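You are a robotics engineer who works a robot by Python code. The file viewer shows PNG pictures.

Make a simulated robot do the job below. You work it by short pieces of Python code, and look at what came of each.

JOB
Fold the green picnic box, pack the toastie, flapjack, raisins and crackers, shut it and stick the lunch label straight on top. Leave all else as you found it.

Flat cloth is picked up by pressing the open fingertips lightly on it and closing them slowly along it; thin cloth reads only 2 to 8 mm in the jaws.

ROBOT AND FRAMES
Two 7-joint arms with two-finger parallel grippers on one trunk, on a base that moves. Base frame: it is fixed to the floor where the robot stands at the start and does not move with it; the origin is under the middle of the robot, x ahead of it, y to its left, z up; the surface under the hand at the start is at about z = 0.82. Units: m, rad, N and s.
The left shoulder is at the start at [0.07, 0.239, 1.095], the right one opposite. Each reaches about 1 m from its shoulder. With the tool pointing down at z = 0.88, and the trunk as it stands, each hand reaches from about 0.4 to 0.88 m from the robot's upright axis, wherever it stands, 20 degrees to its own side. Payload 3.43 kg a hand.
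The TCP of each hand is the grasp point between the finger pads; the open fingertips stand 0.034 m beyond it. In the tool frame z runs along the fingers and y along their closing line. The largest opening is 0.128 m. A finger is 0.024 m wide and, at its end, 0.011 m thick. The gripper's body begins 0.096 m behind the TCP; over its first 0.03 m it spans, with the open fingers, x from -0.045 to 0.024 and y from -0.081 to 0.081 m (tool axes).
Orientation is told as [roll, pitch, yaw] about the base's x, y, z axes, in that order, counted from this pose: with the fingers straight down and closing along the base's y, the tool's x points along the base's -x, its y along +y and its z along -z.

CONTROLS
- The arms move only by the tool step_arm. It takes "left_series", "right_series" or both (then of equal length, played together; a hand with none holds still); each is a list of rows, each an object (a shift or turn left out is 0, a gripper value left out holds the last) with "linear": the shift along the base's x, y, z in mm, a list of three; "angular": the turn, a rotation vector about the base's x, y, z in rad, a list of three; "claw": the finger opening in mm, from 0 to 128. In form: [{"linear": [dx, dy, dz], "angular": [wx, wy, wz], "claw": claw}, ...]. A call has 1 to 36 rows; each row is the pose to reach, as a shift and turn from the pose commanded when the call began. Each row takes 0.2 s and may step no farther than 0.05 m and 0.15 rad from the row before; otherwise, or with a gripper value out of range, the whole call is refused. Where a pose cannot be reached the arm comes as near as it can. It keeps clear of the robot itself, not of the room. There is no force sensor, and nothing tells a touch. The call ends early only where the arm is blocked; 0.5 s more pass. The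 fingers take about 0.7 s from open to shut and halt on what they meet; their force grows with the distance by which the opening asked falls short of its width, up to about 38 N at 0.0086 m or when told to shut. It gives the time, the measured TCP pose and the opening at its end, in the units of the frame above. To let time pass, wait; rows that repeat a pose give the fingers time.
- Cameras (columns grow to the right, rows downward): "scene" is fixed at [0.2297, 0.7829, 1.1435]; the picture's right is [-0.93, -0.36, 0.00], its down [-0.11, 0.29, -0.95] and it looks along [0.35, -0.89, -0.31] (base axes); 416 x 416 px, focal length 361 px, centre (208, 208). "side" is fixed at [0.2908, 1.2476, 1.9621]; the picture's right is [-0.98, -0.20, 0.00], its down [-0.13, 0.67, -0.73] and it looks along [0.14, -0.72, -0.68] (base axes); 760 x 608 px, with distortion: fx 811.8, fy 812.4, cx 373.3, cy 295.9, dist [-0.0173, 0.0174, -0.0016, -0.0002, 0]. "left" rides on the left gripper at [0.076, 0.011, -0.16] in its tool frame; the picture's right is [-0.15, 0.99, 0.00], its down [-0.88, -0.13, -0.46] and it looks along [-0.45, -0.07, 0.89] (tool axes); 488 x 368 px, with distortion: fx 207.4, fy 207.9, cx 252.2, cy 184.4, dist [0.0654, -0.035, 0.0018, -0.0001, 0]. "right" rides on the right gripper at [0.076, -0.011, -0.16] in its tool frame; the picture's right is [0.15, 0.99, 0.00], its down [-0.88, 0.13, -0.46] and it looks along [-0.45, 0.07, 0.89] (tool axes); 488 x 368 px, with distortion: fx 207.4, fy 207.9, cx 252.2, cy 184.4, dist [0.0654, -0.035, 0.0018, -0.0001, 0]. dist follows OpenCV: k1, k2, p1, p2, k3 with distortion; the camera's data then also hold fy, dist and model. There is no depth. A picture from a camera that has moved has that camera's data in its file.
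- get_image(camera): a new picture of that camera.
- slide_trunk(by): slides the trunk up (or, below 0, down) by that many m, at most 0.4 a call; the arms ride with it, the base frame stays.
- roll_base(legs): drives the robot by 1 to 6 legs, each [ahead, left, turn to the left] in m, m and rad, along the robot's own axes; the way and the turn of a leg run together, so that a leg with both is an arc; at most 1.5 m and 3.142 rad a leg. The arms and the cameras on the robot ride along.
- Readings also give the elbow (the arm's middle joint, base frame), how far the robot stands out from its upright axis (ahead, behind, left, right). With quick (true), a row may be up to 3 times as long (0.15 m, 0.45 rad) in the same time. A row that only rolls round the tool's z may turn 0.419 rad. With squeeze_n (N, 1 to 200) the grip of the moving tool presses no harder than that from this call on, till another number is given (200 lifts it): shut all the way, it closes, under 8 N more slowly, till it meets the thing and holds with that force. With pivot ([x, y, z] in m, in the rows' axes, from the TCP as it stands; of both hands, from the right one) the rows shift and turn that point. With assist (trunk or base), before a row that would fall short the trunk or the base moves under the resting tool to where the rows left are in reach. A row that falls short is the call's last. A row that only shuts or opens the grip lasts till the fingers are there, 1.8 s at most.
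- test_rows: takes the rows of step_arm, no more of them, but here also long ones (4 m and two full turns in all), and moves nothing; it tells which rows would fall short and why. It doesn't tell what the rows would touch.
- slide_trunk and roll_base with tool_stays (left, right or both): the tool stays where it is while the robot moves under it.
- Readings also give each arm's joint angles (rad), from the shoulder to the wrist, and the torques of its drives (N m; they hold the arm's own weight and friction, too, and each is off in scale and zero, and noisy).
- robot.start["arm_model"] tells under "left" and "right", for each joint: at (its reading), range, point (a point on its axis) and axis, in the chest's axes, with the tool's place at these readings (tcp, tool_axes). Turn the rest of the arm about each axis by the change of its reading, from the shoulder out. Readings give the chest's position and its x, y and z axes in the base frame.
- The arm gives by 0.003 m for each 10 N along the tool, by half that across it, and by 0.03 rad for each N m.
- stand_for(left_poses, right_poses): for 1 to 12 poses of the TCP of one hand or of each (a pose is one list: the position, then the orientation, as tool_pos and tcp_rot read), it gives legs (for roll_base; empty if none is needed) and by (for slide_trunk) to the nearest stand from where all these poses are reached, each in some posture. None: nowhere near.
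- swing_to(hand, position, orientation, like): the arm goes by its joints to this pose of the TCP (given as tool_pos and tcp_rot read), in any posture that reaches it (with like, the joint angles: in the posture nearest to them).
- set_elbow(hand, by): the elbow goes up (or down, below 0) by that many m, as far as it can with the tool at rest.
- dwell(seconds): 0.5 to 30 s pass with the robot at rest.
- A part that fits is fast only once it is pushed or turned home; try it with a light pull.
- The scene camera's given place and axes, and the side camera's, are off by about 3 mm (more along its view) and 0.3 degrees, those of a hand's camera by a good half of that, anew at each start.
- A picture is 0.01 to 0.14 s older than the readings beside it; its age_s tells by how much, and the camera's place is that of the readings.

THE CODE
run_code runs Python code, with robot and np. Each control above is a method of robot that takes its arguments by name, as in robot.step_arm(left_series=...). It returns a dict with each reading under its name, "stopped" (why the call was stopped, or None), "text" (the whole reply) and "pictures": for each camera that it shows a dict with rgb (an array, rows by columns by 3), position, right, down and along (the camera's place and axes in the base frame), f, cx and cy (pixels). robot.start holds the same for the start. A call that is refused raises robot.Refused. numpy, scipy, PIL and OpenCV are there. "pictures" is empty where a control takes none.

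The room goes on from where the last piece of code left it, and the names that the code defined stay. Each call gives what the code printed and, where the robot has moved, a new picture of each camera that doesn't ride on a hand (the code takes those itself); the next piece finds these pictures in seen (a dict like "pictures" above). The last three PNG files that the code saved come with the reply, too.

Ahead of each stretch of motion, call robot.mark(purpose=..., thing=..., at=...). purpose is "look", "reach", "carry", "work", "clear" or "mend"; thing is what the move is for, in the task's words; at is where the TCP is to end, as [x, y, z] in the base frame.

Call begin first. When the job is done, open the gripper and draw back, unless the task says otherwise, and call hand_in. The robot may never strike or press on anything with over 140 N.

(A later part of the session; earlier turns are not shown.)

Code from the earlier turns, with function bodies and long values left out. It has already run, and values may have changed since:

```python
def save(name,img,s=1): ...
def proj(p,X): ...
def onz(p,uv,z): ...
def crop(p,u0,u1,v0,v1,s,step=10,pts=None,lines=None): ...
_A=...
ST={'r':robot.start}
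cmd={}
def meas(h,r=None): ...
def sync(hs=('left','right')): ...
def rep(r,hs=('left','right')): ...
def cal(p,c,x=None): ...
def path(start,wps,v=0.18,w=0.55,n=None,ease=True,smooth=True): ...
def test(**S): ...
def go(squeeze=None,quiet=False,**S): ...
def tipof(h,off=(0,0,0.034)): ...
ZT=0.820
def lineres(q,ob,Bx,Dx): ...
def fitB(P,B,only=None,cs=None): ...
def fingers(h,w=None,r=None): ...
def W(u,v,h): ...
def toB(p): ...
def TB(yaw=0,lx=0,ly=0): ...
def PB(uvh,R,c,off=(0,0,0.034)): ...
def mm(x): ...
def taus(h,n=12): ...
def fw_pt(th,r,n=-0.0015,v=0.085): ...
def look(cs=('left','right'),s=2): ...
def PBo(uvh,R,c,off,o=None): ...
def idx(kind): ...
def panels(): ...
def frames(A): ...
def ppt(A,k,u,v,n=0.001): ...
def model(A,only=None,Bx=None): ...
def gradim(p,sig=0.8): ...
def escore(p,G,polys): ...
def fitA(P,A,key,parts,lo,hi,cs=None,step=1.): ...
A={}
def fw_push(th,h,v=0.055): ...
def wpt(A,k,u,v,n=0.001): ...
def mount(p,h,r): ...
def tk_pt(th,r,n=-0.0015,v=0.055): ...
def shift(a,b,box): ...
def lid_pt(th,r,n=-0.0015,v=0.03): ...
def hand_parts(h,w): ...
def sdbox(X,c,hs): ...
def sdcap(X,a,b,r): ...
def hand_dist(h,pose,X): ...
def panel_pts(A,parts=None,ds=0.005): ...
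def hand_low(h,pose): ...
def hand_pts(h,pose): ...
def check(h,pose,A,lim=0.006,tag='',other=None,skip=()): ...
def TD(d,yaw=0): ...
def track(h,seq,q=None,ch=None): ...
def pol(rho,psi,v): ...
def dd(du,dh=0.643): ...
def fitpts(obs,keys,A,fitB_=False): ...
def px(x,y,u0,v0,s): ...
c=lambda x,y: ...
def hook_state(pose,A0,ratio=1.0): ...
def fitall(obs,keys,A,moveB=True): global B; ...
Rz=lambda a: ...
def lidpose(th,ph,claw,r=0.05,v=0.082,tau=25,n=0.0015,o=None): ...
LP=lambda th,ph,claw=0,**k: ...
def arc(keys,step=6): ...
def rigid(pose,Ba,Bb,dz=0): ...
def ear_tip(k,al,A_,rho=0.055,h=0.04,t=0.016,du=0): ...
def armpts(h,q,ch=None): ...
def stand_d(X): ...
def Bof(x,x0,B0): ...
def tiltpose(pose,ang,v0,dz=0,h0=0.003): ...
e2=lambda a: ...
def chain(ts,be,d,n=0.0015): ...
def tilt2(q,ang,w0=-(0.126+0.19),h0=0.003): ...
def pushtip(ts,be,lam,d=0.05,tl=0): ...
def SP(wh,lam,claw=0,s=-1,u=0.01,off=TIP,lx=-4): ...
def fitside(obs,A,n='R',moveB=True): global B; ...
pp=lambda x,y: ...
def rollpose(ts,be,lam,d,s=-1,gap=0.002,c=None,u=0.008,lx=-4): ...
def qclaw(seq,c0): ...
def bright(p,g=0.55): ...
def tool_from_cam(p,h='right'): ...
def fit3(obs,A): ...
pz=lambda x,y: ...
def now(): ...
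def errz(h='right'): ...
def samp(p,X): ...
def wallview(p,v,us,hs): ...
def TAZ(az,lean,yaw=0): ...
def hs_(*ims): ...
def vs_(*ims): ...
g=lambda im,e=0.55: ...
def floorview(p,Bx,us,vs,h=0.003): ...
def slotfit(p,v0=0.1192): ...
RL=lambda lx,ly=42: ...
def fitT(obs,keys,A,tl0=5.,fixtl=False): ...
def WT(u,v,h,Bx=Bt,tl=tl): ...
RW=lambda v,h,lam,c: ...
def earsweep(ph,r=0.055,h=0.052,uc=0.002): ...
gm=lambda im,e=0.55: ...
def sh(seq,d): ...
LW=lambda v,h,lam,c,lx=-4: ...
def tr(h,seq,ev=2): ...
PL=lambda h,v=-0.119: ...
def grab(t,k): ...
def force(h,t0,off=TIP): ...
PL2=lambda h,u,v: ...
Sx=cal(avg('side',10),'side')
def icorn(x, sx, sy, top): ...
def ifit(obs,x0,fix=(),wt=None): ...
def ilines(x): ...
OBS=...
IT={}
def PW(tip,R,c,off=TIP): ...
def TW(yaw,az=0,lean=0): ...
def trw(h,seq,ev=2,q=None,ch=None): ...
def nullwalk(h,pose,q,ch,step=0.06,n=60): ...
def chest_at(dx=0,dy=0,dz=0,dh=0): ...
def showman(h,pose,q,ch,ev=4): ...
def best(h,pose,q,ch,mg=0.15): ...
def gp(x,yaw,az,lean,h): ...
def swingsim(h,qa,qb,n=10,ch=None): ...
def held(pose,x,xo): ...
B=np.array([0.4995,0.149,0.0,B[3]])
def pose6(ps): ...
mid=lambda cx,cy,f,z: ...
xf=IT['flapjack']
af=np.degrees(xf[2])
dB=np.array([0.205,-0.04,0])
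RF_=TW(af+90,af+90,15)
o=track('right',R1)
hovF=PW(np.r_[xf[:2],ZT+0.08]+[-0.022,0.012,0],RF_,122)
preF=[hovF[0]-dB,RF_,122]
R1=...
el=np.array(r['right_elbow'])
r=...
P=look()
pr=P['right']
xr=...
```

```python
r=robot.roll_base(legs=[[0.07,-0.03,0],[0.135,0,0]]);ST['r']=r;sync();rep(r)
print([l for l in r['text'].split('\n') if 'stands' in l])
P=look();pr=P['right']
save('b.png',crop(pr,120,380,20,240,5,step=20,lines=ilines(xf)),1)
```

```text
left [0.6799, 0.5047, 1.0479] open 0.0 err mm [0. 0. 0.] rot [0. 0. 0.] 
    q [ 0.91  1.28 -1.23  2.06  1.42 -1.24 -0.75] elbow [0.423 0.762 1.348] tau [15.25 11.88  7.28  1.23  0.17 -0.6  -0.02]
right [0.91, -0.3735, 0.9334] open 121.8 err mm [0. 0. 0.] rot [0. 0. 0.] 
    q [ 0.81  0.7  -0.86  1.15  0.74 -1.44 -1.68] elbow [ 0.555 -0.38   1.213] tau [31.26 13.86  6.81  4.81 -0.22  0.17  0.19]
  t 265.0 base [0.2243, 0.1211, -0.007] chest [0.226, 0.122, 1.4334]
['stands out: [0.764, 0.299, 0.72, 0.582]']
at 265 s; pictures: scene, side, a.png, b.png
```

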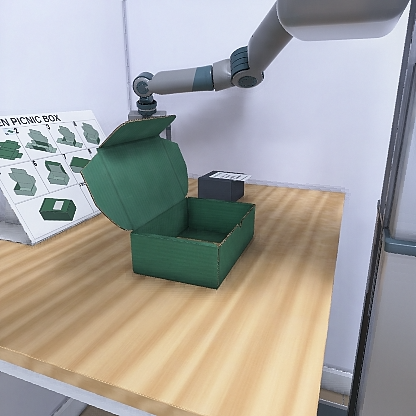

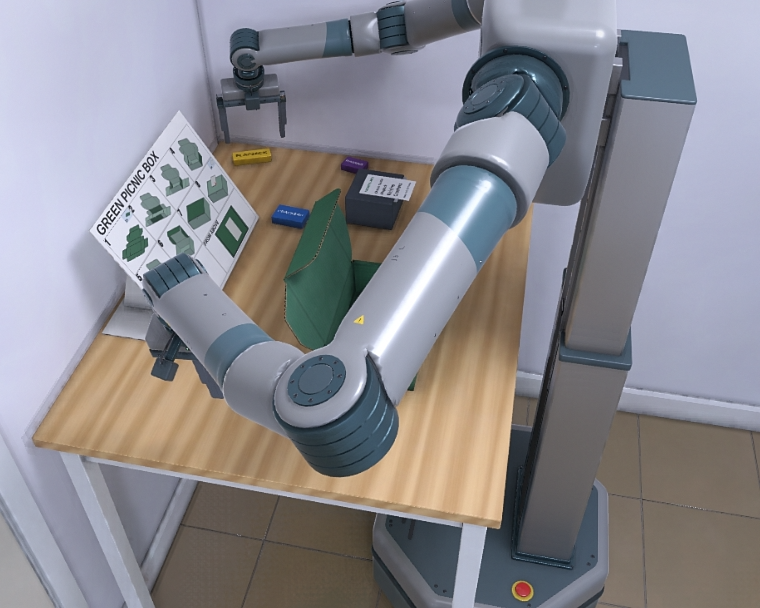

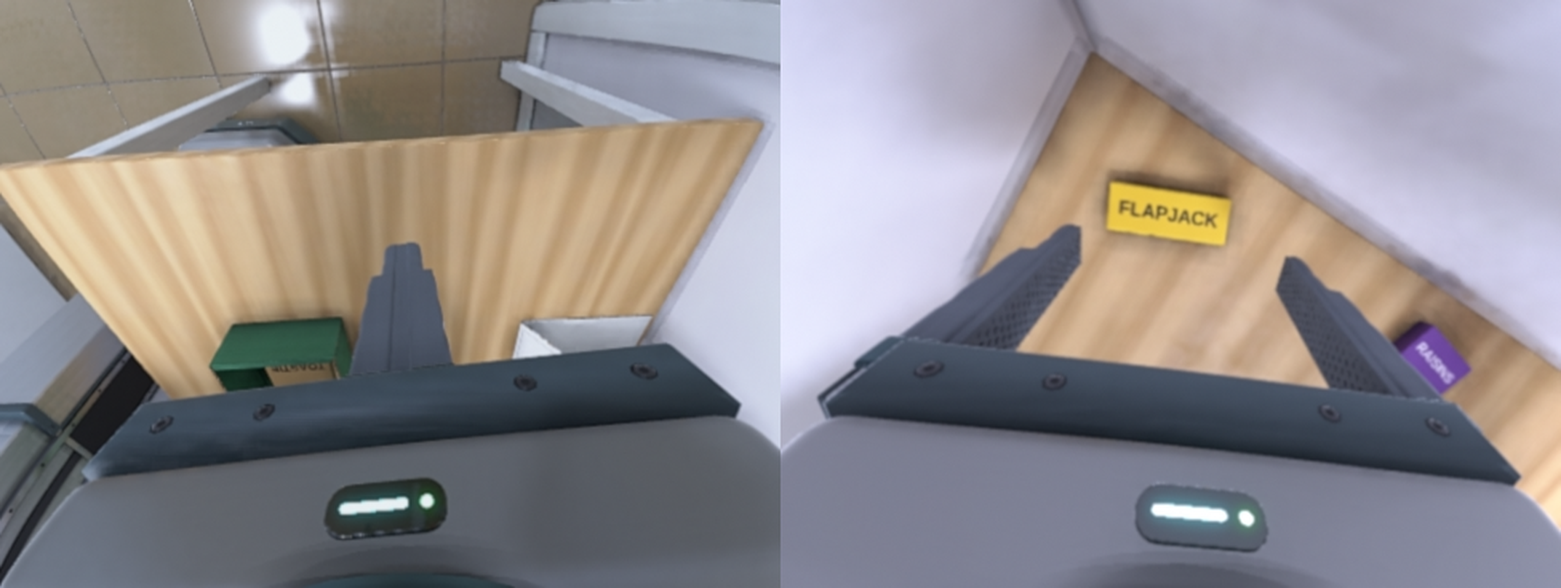

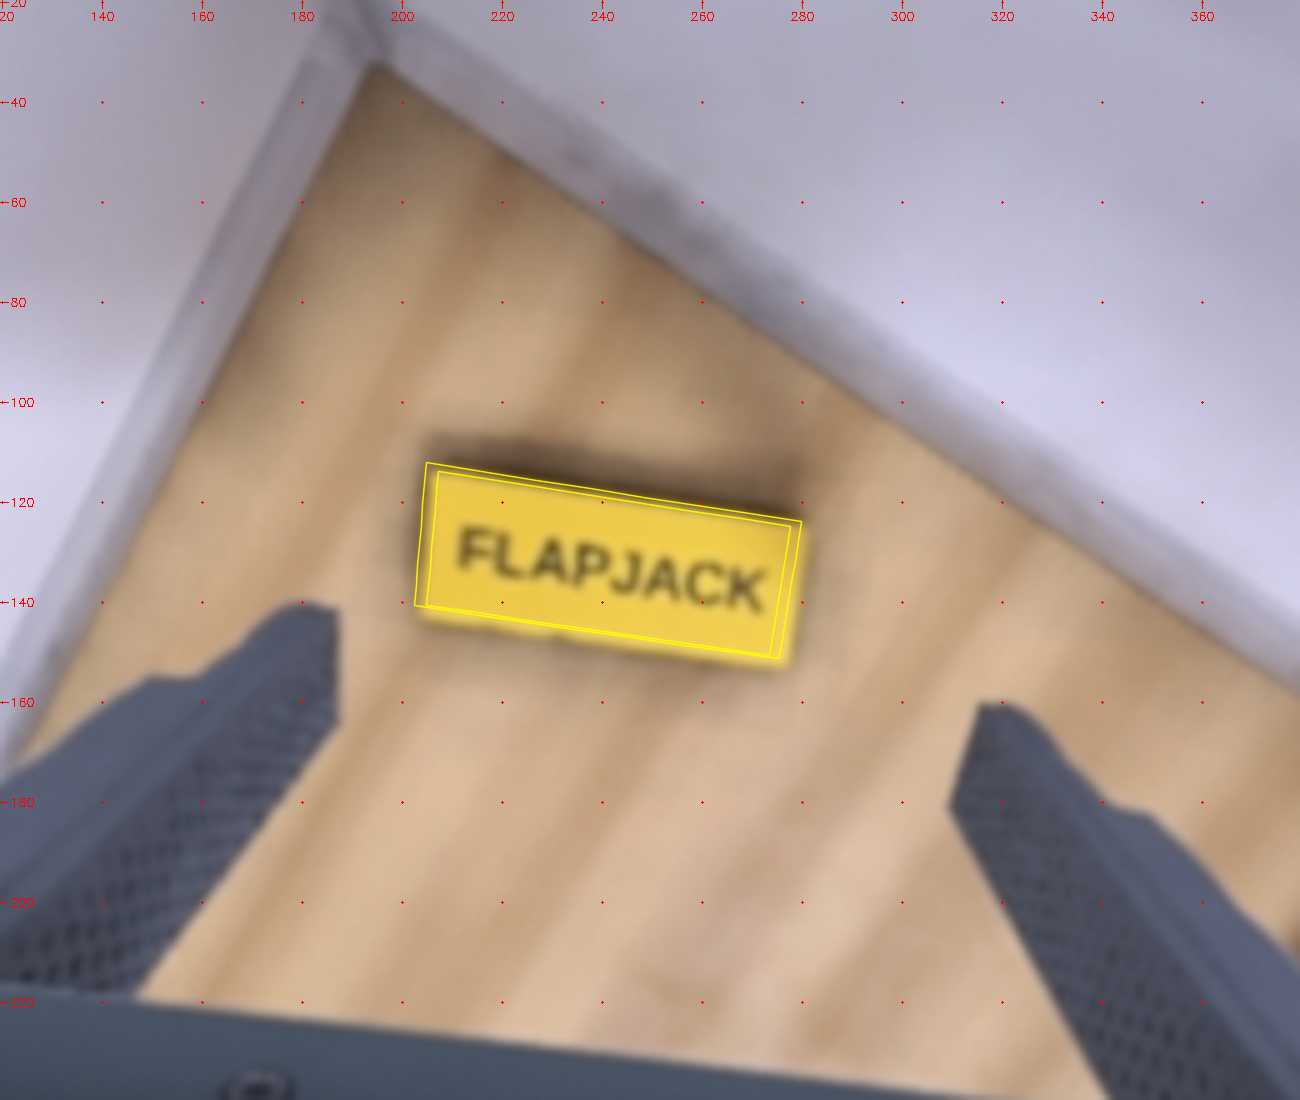

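```python
xf=ifit(OBS['flapjack']+[(pr,(205.8,112.8),(1,-1,1)),(pr,(281.7,124.7),(-1,-1,1)),(pr,(277.3,153.5),(-1,1,1)),(pr,(203.2,142.7),(1,1,1))],xf,wt=[.2]*6+[1]*4);IT['flapjack']=xf
af=np.degrees(xf[2]);RF_=TW(af+90,af+90,15)
gF=PW(np.r_[xf[:2],ZT+0.0068]+Rz(xf[2])@[0,-0.002,0],RF_,116)
Rdn=path(cmd['right'],[[gF[0]+[-0.003,0.003,0.035],RF_,118],gF],v=0.11)
gc=[gF[0],gF[1],0];Rup=path(gc,[[gF[0]+[-0.008,0.016,0.06],RF_,0]],v=0.16)
o=track('right',Rdn+Rup);print('elbow y',[round(float(e_[1]),3) for _,_,e_ in o])
if test(right=Rdn+Rup):
    r=go(right=Rdn+[gc],squeeze=14,quiet=True);eg=errz('right');print(r['stopped'],r['right_opening'],eg.round(1))
    gm_=[meas('right')[0],meas('right')[1],0]
    if 0.088<r['right_opening']<0.1:
        robot.mark(purpose='carry',thing='flapjack',at=(W(0.001,-0.029,0.04)).tolist())
        r=go(right=Rup,quiet=True);print(r['right_elbow'],r['right_opening'])
        if r['right_elbow'][1]>-0.385:
            r=robot.roll_base(legs=[[-0.12,0,0],[-0.072,0.042,0.007]]);ST['r']=r;sync();rep(r)
P=look();pr=P['right']
```

```text
[0.9356, -0.4013, 0.408, 0.0945, 0.0357, 0.0184] yaw 23.4 [ 0.1 -0.1  0.2 -0.   0.2 -0.   0.1  0.   0.2  0.1  0.3  0.1 -0.   0.   0.2 -0.  -0.2 -0.1 -0.   0. ]
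elbow y [-0.366, -0.353, -0.34, -0.326, -0.318, -0.33, -0.349, -0.356]
TEST 8 rows: every row is in reach
None 0.0945 [ 2.9 -0.4 -0.3]
[0.5733, -0.3601, 1.21] 0.0945
left [0.4856, 0.5503, 1.046] open 0.0 err mm [0. 0. 0.] rot [0. 0. 0.] 
    q [ 0.91  1.28 -1.23  2.06  1.42 -1.24 -0.75] elbow [0.221 0.806 1.351] tau [13.94 14.78  7.9   0.86  0.05 -0.59 -0.11]
right [0.7367, -0.3309, 0.9202] open 94.5 err mm [0. 0. 0.] rot [0. 0. 0.] 
    q [ 0.83  0.66 -0.86  1.03  0.73 -1.39 -1.74] elbow [ 0.375 -0.317  1.211] tau [32.48 14.08  7.26  5.21 -0.17  0.    0.18]
  t 272.6 base [0.0308, 0.1638, 0.011] chest [0.035, 0.1629, 1.4337]
at 273 s; pictures: scene, side, a.png
```

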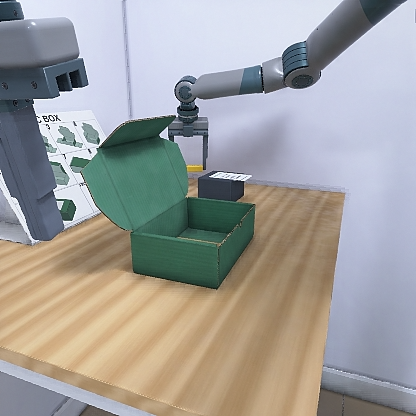

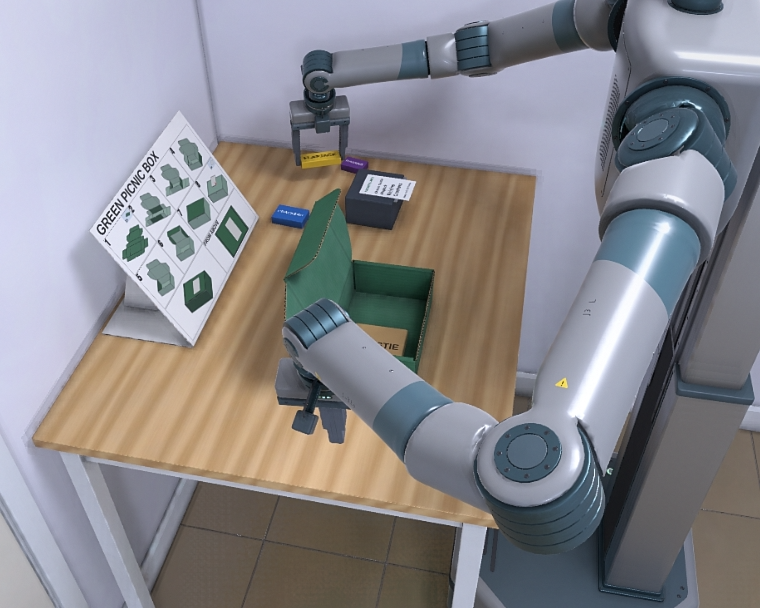

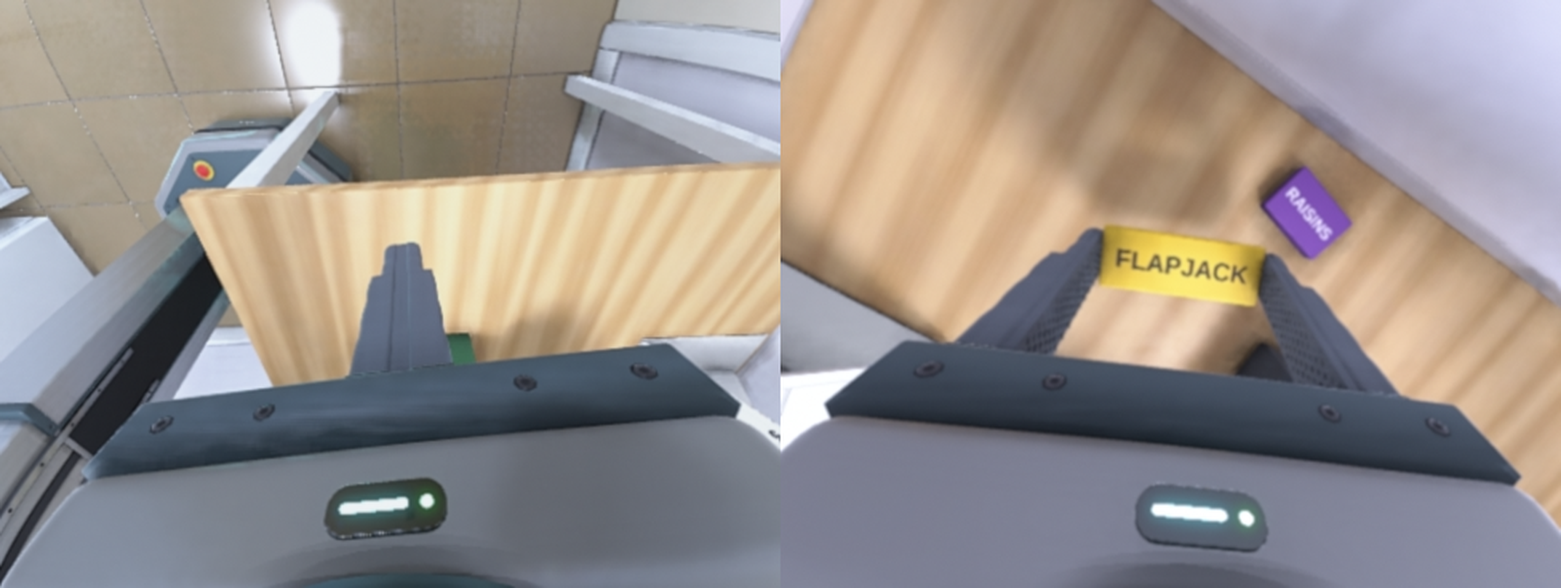

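```python
import inspect,time
P={c:cal(robot.get_image(camera=c)['pictures'][c],c) for c in ['side','scene','right']}
save('a.png',gm(P['side']['rgb'],0.8),2); save('b.png',gm(P['scene']['rgb'],0.8),2); save('c.png',gm(P['right']['rgb'],0.8),2)
```

```text
at 273 s; pictures: a.png, b.png, c.png
```

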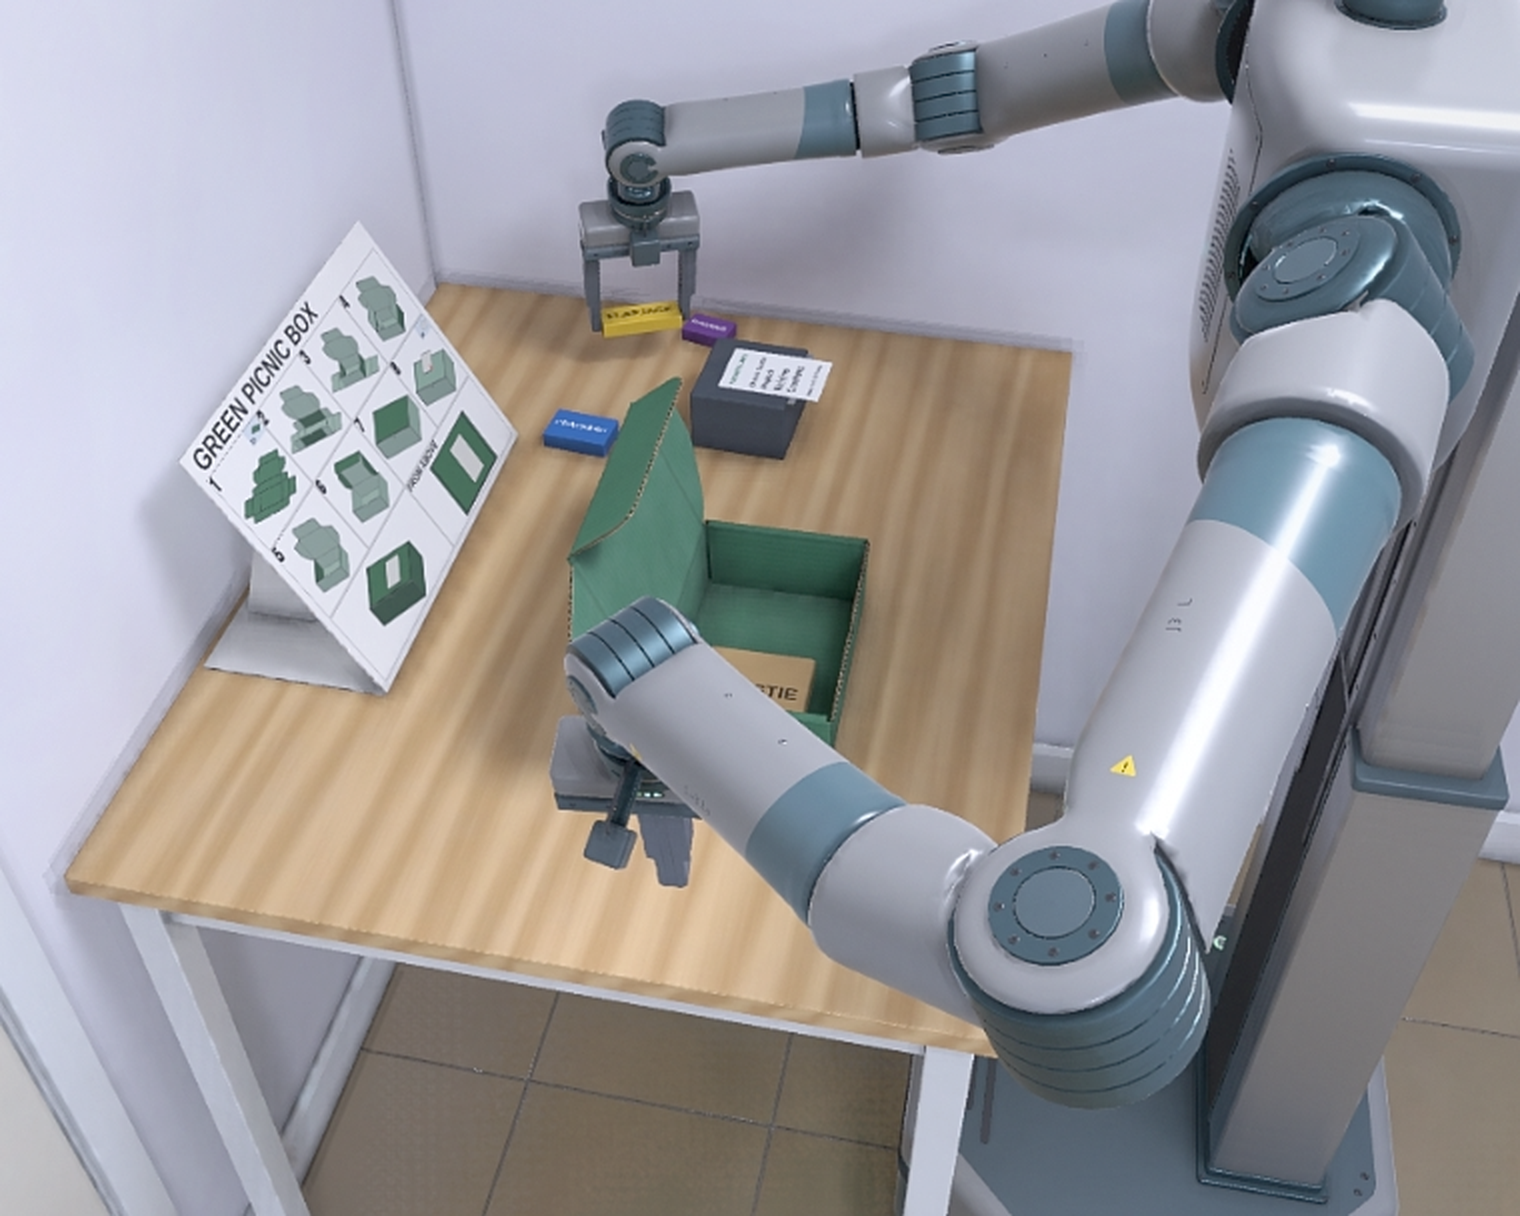

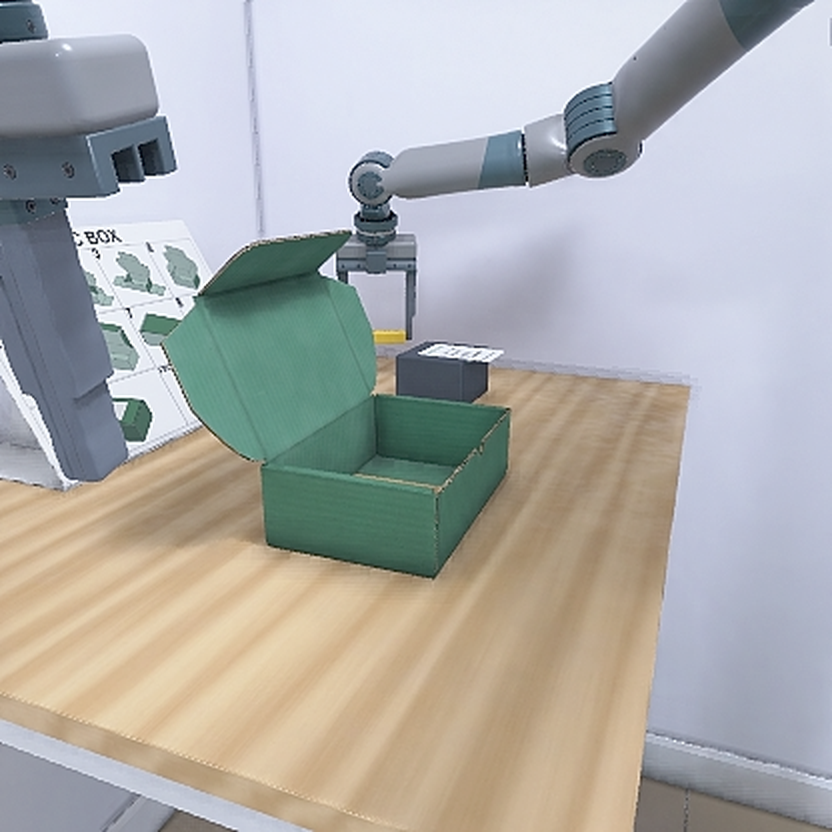

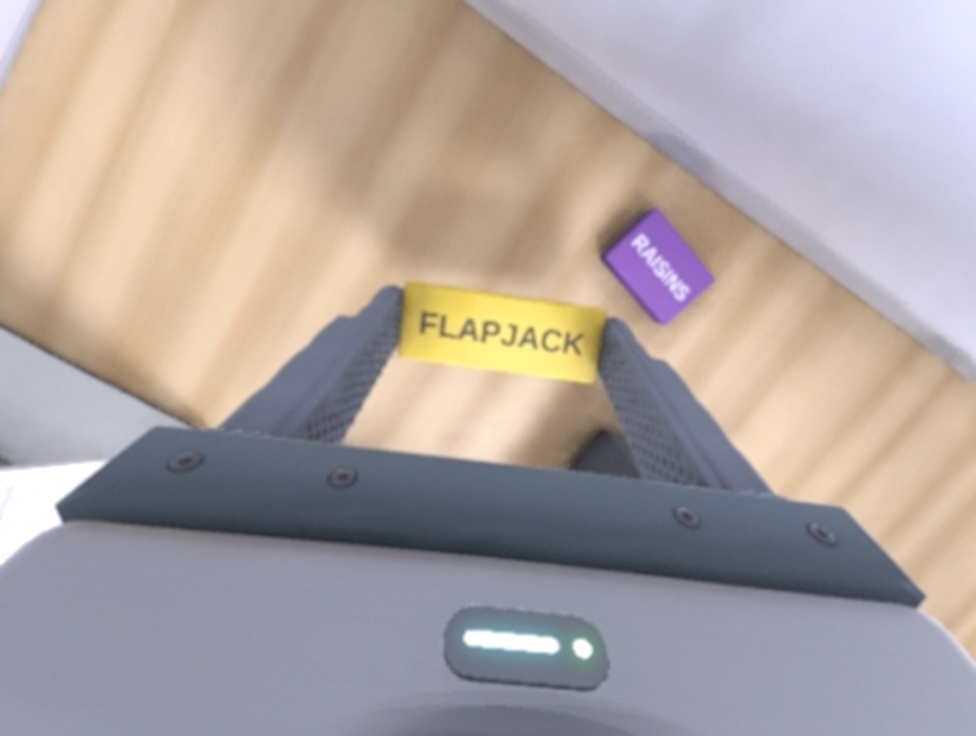

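```python
gp=[gm_[0]-np.array([0.0,0,0]),gm_[1],0]
def fl(x,y,z,yaw): return held(gc2,xf,(x,y,yaw,z))
# gc2: commanded orientation, measured position
gc2=[gm_[0].copy(),gc[1].copy(),0.]
tg=W(0.0,-0.027,0.003)
print(tg)
wps=[fl(0.69,-0.275,0.925,0.30),fl(0.60,-0.17,0.93,0.15),fl(0.510,-0.055,0.927,B[2]),fl(0.497,0.05,0.922,B[2]),fl(tg[0],tg[1]-0.012,0.905,B[2]),fl(tg[0],tg[1],0.865,B[2])]
seq=path(cmd['right'],wps,v=0.2)
trw('right',seq,2)
for i,s in enumerate(seq):
    if i%2==0 or i==len(seq)-1: check('right',s,A,0.015,str(i)+' stand %.3f'%stand_d(hand_pts('right',s)))
e=fl(*tg,B[2]);check('right',[e[0],e[1],104],A,0.015,'end')
seq2=[[s[0],s[1],0.] for s in seq]
test(right=seq2+path(seq2[-1],[e]))
```

```text
[0.498 0.12  0.823]
0 [ 0.731 -0.326  0.9  ] 0.0 [ 0.83  0.67 -0.86  1.1   0.73 -1.45 -1.68] 0.0 [ 0.38 -0.32  1.21] 0.56 ymin -0.320
2 [ 0.689 -0.272  0.932] 0.0 [ 0.77  0.7  -0.84  1.4   0.72 -1.64 -1.4 ] 0.0 [ 0.36 -0.33  1.2 ] 0.37 ymin -0.333
4 [ 0.638 -0.214  0.936] 0.0 [ 0.7   0.69 -0.83  1.62  0.7  -1.78 -1.16] 0.0 [ 0.34 -0.33  1.18] 0.23 ymin -0.329
6 [ 0.586 -0.154  0.936] 0.0 [ 0.63  0.64 -0.84  1.8   0.67 -1.91 -0.93] 0.0 [ 0.33 -0.31  1.16] 0.09 ymin -0.312
8 [ 0.53  -0.095  0.935] 0.0 [ 0.61  0.59 -0.93  1.94  0.68 -2.01 -0.67] 0.0 [ 0.33 -0.29  1.14] 0.0 ymin -0.293
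10 [ 0.506 -0.026  0.932] 0.0 [ 0.71  0.51 -1.14  1.96  0.77 -2.01 -0.4 ] 0.0 [ 0.36 -0.26  1.15] 0.0 ymin -0.260
12 [0.5   0.052 0.928] 0.0 [ 0.78  0.36 -1.26  1.88  0.79 -2.01 -0.26] 0.0 [ 0.4  -0.2   1.15] 0.0 ymin -0.198
14 [0.501 0.113 0.894] 0.0 [ 0.77  0.22 -1.31  1.72  0.73 -1.95 -0.25] 0.0 [ 0.4  -0.14  1.13] 0.05 ymin -0.140
15 [0.501 0.117 0.871] 0.0 [ 0.75  0.21 -1.33  1.67  0.71 -1.91 -0.27] 0.0 [ 0.4  -0.14  1.13] 0.1 ymin -0.135
0 stand 0.072 clear
2 stand 0.047 clear
4 stand 0.039 clear
6 stand 0.051 clear
8 stand 0.094 clear
10 stand 0.158 body/tuck 15.0
12 stand 0.234 clear
14 stand 0.292 clear
15 stand 0.295 clear
end tip+/base 5.7; tip-/base 5.7; fing+/front 14.3; fing-/back 7.6; fing-/lid 7.6; tip+/table 6.4; tip-/table 6.4
TEST 19 rows: every row is in reach
at 273 s; pictures: scene, side
```

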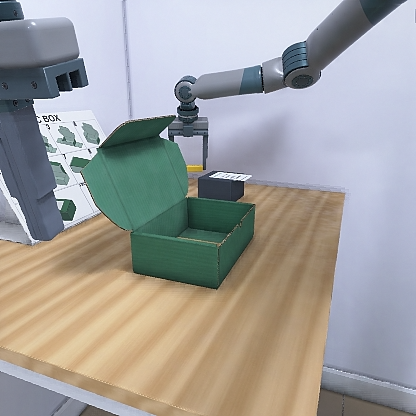

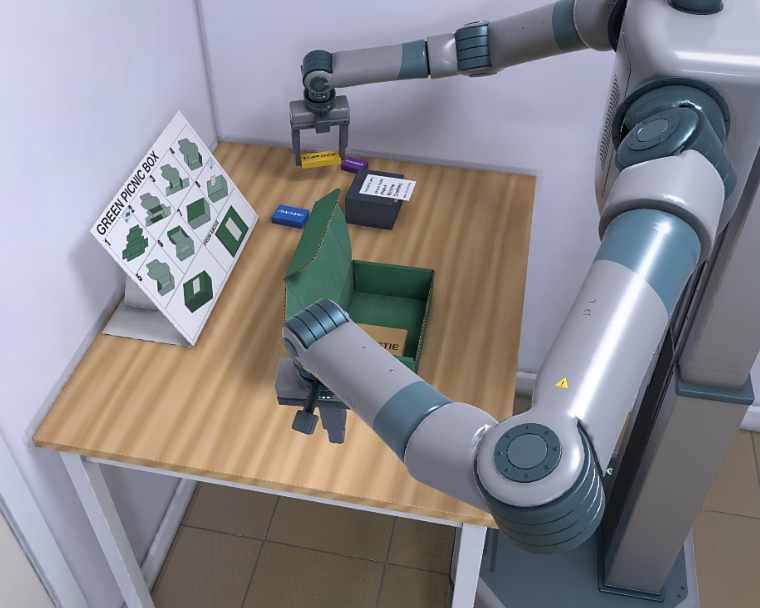

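```python
tg=W(-0.002,-0.027,0.0035)
e=fl(*tg,B[2])
wps=[fl(0.69,-0.275,0.925,0.30),fl(0.60,-0.17,0.93,0.15),fl(0.505,-0.055,0.927,B[2]),fl(0.493,0.05,0.922,B[2]),fl(tg[0],tg[1]-0.012,0.902,B[2]),fl(tg[0],tg[1],0.862,B[2]),e]
seq=path(cmd['right'],wps,v=0.19)
robot.mark(purpose='carry',thing='flapjack',at=e[0].tolist())
r=go(right=seq)
P=look(('right',))
S_=cal(robot.get_image(camera='side')['pictures']['side'],'side');save('b.png',crop(S_,270,450,230,400,5))
```

```text
left [0.4829, 0.5507, 1.0452] open 0.0 err mm [-2.7  0.4 -0.8] rot [-0.002 -0.002  0.   ] 
    q [ 0.91  1.28 -1.23  2.06  1.42 -1.25 -0.74] elbow [0.221 0.806 1.351] tau [15.4  13.02  7.7   1.33  0.12 -0.65 -0.06]
right [0.4978, 0.1269, 0.8622] open 94.5 err mm [-0.7  1.4 -0.6] rot [-0.005  0.002  0.005] 
    q [ 0.95  0.22 -1.7   1.6   0.92 -1.62 -0.08] elbow [ 0.443 -0.134  1.182] tau [27.35 -0.35  7.35  4.76 -0.17  0.15  0.43]
  t 276.7 base [0.0306, 0.1638, 0.011] chest [0.0332, 0.166, 1.4337]
at 277 s; pictures: scene, side, a.png, b.png
```

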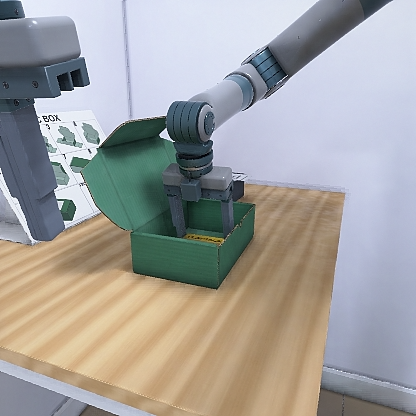

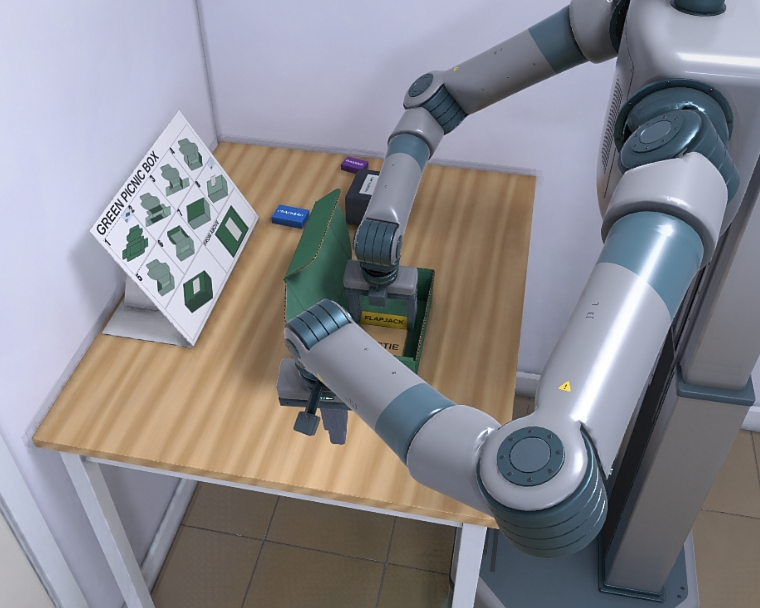

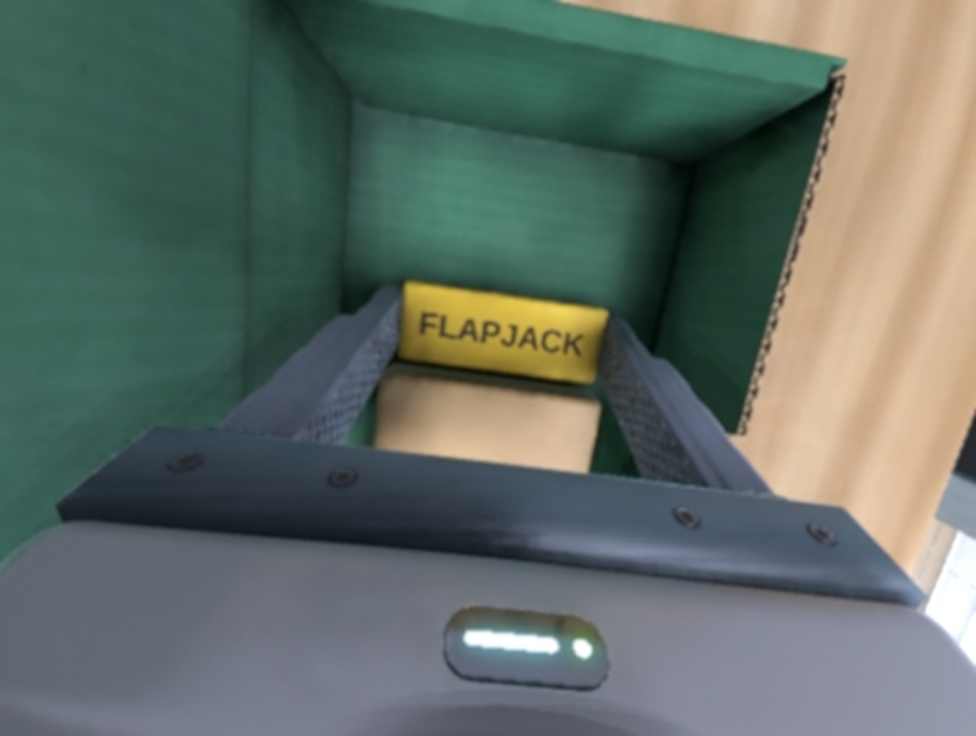

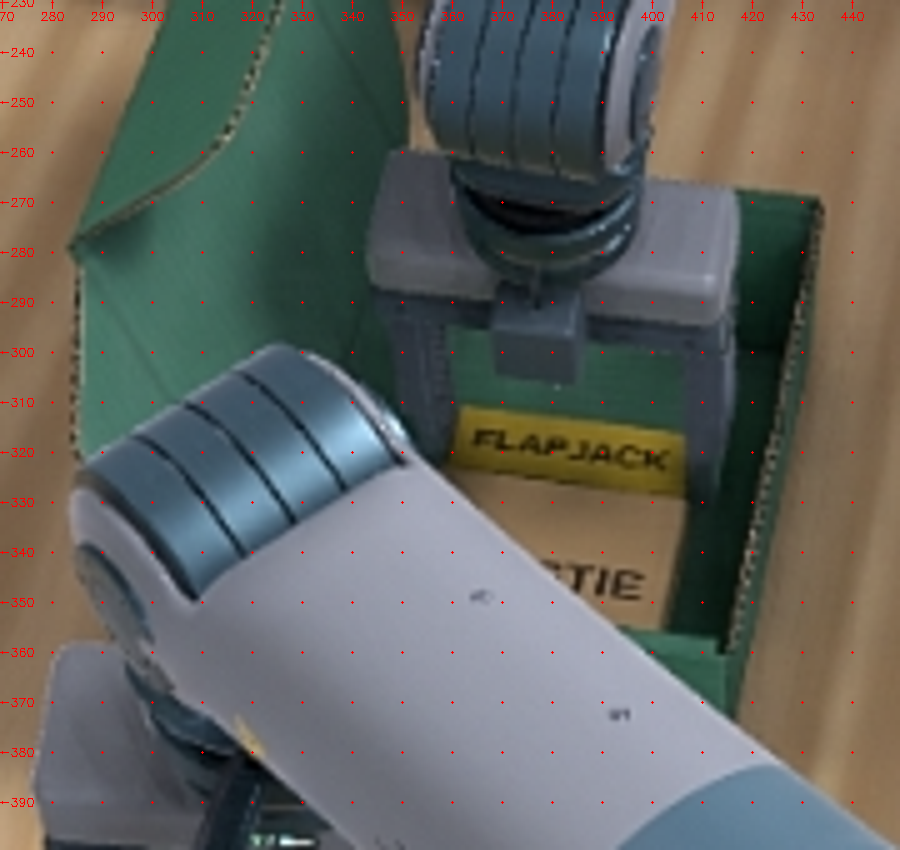

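```python
print(hand_parts('right',70)); print(_A['right']['rng'])
xr=IT['raisins'].copy(); yw=np.degrees(xr[2])
def grip(x,yaw,az,lean,claw,zt=0.0065):
    R=TW(yaw,az,lean); 
    # lowest tip corner at zt above the table; pad zone centred on the pack
    low=max((R@np.array([s*0.012,0,0.034]))[2]*-1 for s in (-1,1))
    tcpz=ZT+zt-0.003+low
    zc=ZT+x[5]*0.6; t=(zc-tcpz)/R[2,2]
    return [np.array([x[0],x[1],zc])-t*R[:,2],R,claw]
print((gc[0]-grip(xf,113.4,113.4,15,0)[0])*1000)
for ln in (15,20,25,30):
    g=grip(xr,yw+90,yw+90,ln,80);X=hand_pts('right',g);print(ln,g[0].round(4),'ymin %.3f zmin %.4f stand %.3f'%(X[:,1].min(),X[:,2].min(),stand_d(X)))
c0=cmd['right']
for ln in (22,):
    g=grip(xr,yw+90,yw+90,ln,80)
    R1=TW(90,90,15)
    wps=[[c0[0]+[0,-0.004,0.045],c0[1],104],[c0[0]+[-0.002,-0.03,0.098],R1,100],[[0.497,0.04,0.965],R1,90],[[0.51,-0.07,0.968],R1,84],[[0.60,-0.21,0.968],TW(84,84,18),80],[g[0]+[0.0,0.04,0.085],g[1],80],[g[0]-0.04*g[1][:,2],g[1],80],g]
    seq=path([c0[0],c0[1],104],wps,v=0.2)
    trw('right',seq,2)
    for i,s in enumerate(seq):
        if i%2==0: X=hand_pts('right',s);check('right',s,A,0.012,str(i)+' stand %.3f ymin %.3f'%(stand_d(X),X[:,1].min()))
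    test(right=seq)
```

```text
{'tip+': ((0, 0.0405, 0.0165), (0.012, 0.0055, 0.0175)), 'fing+': ((0, 0.044500000000000005, -0.0485), (0.0125, 0.0095, 0.0475)), 'tip-': ((0, -0.0405, 0.0165), (0.012, 0.0055, 0.0175)), 'fing-': ((0, -0.044500000000000005, -0.0485), (0.0125, 0.0095, 0.0475)), 'rail': ((0, 0, -0.111), (0.024, 0.066, 0.015)), 'body': ((-0.008, 0, -0.135), (0.037, 0.062, 0.026)), 'cam': ((0.082, -0.011, -0.172), (0.024, 0.02, 0.024))}
[[-1.152  2.967]
 [-0.401  2.566]
 [-2.566  2.566]
 [ 0.035  2.513]
 [-2.862  2.862]
 [-2.007  2.007]
 [-3.002  3.002]]
[ 0.327 -0.749  0.194]
15 [ 0.677 -0.405  0.859] ymin -0.475 zmin 0.8235 stand 0.058
20 [ 0.678 -0.402  0.86 ] ymin -0.457 zmin 0.8235 stand 0.051
25 [ 0.679 -0.4    0.859] ymin -0.440 zmin 0.8235 stand 0.043
30 [ 0.679 -0.397  0.859] ymin -0.435 zmin 0.8235 stand 0.035
0 [0.499 0.116 0.85 ] 104.0 [ 0.97  0.23 -1.69  1.63  0.94 -1.64 -0.08] 0.0 [ 0.45 -0.14  1.19] 0.37 ymin -0.139
2 [0.497 0.091 0.926] 100.4 [ 1.05  0.31 -1.62  1.83  1.04 -1.76 -0.02] 0.0 [ 0.46 -0.17  1.23] 0.25 ymin -0.173
4 [0.498 0.015 0.933] 89.1 [ 1.07  0.49 -1.62  1.94  1.03 -1.73 -0.08] 0.0 [ 0.44 -0.24  1.24] 0.28 ymin -0.245
6 [ 0.507 -0.063  0.935] 84.9 [ 1.08  0.66 -1.63  1.98  1.02 -1.66 -0.19] 0.0 [ 0.41 -0.31  1.27] 0.34 ymin -0.311
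8 [ 0.535 -0.133  0.935] 82.5 [ 1.11  0.78 -1.62  1.91  1.04 -1.6  -0.32] 0.0 [ 0.39 -0.35  1.29] 0.4 ymin -0.349
10 [ 0.584 -0.198  0.936] 80.6 [ 1.14  0.82 -1.61  1.73  1.07 -1.55 -0.49] 0.0 [ 0.39 -0.36  1.3 ] 0.46 ymin -0.363
12 [ 0.627 -0.269  0.934] 80.0 [ 1.16  0.84 -1.6   1.52  1.09 -1.49 -0.65] 0.0 [ 0.39 -0.37  1.31] 0.52 ymin -0.368
14 [ 0.665 -0.343  0.923] 80.0 [ 1.16  0.8  -1.6   1.23  1.12 -1.42 -0.82] 0.0 [ 0.39 -0.36  1.31] 0.59 ymin -0.358
16 [ 0.678 -0.391  0.884] 80.0 [ 1.12  0.74 -1.6   0.97  1.13 -1.32 -0.95] 0.0 [ 0.4  -0.34  1.29] 0.69 ymin -0.343
18 [ 0.675 -0.414  0.828] 80.0 [ 1.04  0.66 -1.59  0.73  1.15 -1.19 -1.07] 0.0 [ 0.41 -0.31  1.25] 0.69 ymin -0.365
0 stand 0.295 ymin 0.060 fing-/back 9.6; fing-/lid 9.6
2 stand 0.271 ymin 0.035 clear
4 stand 0.198 ymin -0.040 clear
6 stand 0.123 ymin -0.118 clear
8 stand 0.062 ymin -0.185 clear
10 stand 0.038 ymin -0.246 clear
12 stand 0.036 ymin -0.313 clear
14 stand 0.027 ymin -0.382 clear
16 stand 0.047 ymin -0.428 clear
18 stand 0.049 ymin -0.450 tip+/table 3.5; tip-/table 3.5
TEST 19 rows: every row is in reach
at 277 s; pictures: scene, side
```

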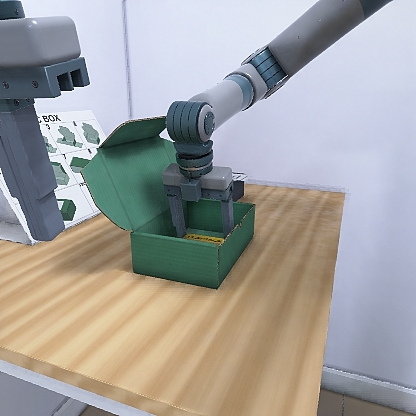

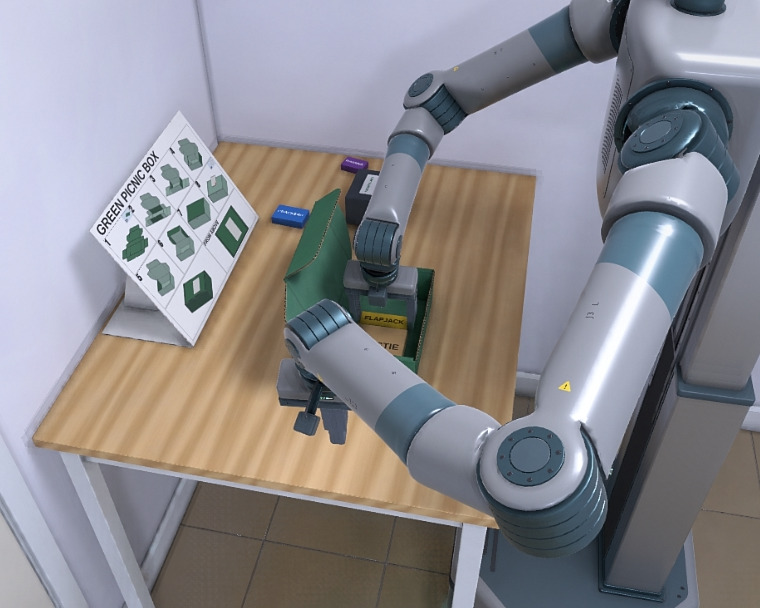

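```python
c0=cmd['right'];g=grip(xr,yw+90,yw+90,23,80);R1=TW(90,90,15)
o=[c0[0],c0[1],104.]
s1=[o,o]+path(o,[[c0[0]+[0,-0.002,0.045],c0[1],104],[c0[0]+[-0.003,-0.03,0.10],R1,104]],v=0.18)
robot.mark(purpose='clear',thing='flapjack',at=s1[-1][0].tolist())
r=go(right=s1,quiet=True)
hov=[g[0]-0.04*g[1][:,2],g[1],80.]
wps=[[[0.497,0.03,0.967],R1,96],[[0.515,-0.07,0.97],R1,88],[[0.61,-0.205,0.972],TW(84,84,19),80],[g[0]+[0.005,0.045,0.098],g[1],80],hov]
seq=qclaw(path(cmd['right'],wps,v=0.2),104);print([round(s[2]) for s in seq], min(stand_d(hand_pts('right',s)) for s in seq))
robot.mark(purpose='reach',thing='raisins',at=g[0].tolist())
r=go(right=seq);print([ (k,v) for k,v in r.items() if 'stands' in k])
P=look(('right',))
p=P['right'];uv=proj(p,icorn(xr,0,0,1));print(uv)
save('b.png',crop(p,int(uv[0])-50,int(uv[0])+50,int(uv[1])-40,int(uv[1])+40,10,lines=ilines(xr)))
```

```text
[104, 97, 97, 91, 91, 86, 86, 82, 82, 82, 82, 82, 82, 82, 82, 82] 0.03664494575864078
left [0.4838, 0.5506, 1.0464] open 0.0 err mm [-1.8  0.3  0.4] rot [ 0.    -0.002  0.   ] 
    q [ 0.91  1.28 -1.23  2.06  1.43 -1.25 -0.74] elbow [0.22  0.805 1.348] tau [15.25 13.86  7.92  1.13  0.11 -0.65 -0.06]
right [0.6826, -0.3863, 0.8981] open 82.3 err mm [ 0.5 -0.7  1.8] rot [-0.005  0.     0.003] 
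    q [ 1.09  0.73 -1.59  0.94  1.1  -1.3  -0.96] elbow [ 0.403 -0.334  1.276] tau [33.69 10.65  6.77 -1.7  -0.24 -0.19  0.39]
  t 283.8 base [0.0306, 0.1639, 0.011] chest [0.033, 0.1634, 1.4327]
[('stands out', [0.734, 0.299, 0.72, 0.588])]
[251.935 151.271]
at 284 s; pictures: scene, side, a.png, b.png
```

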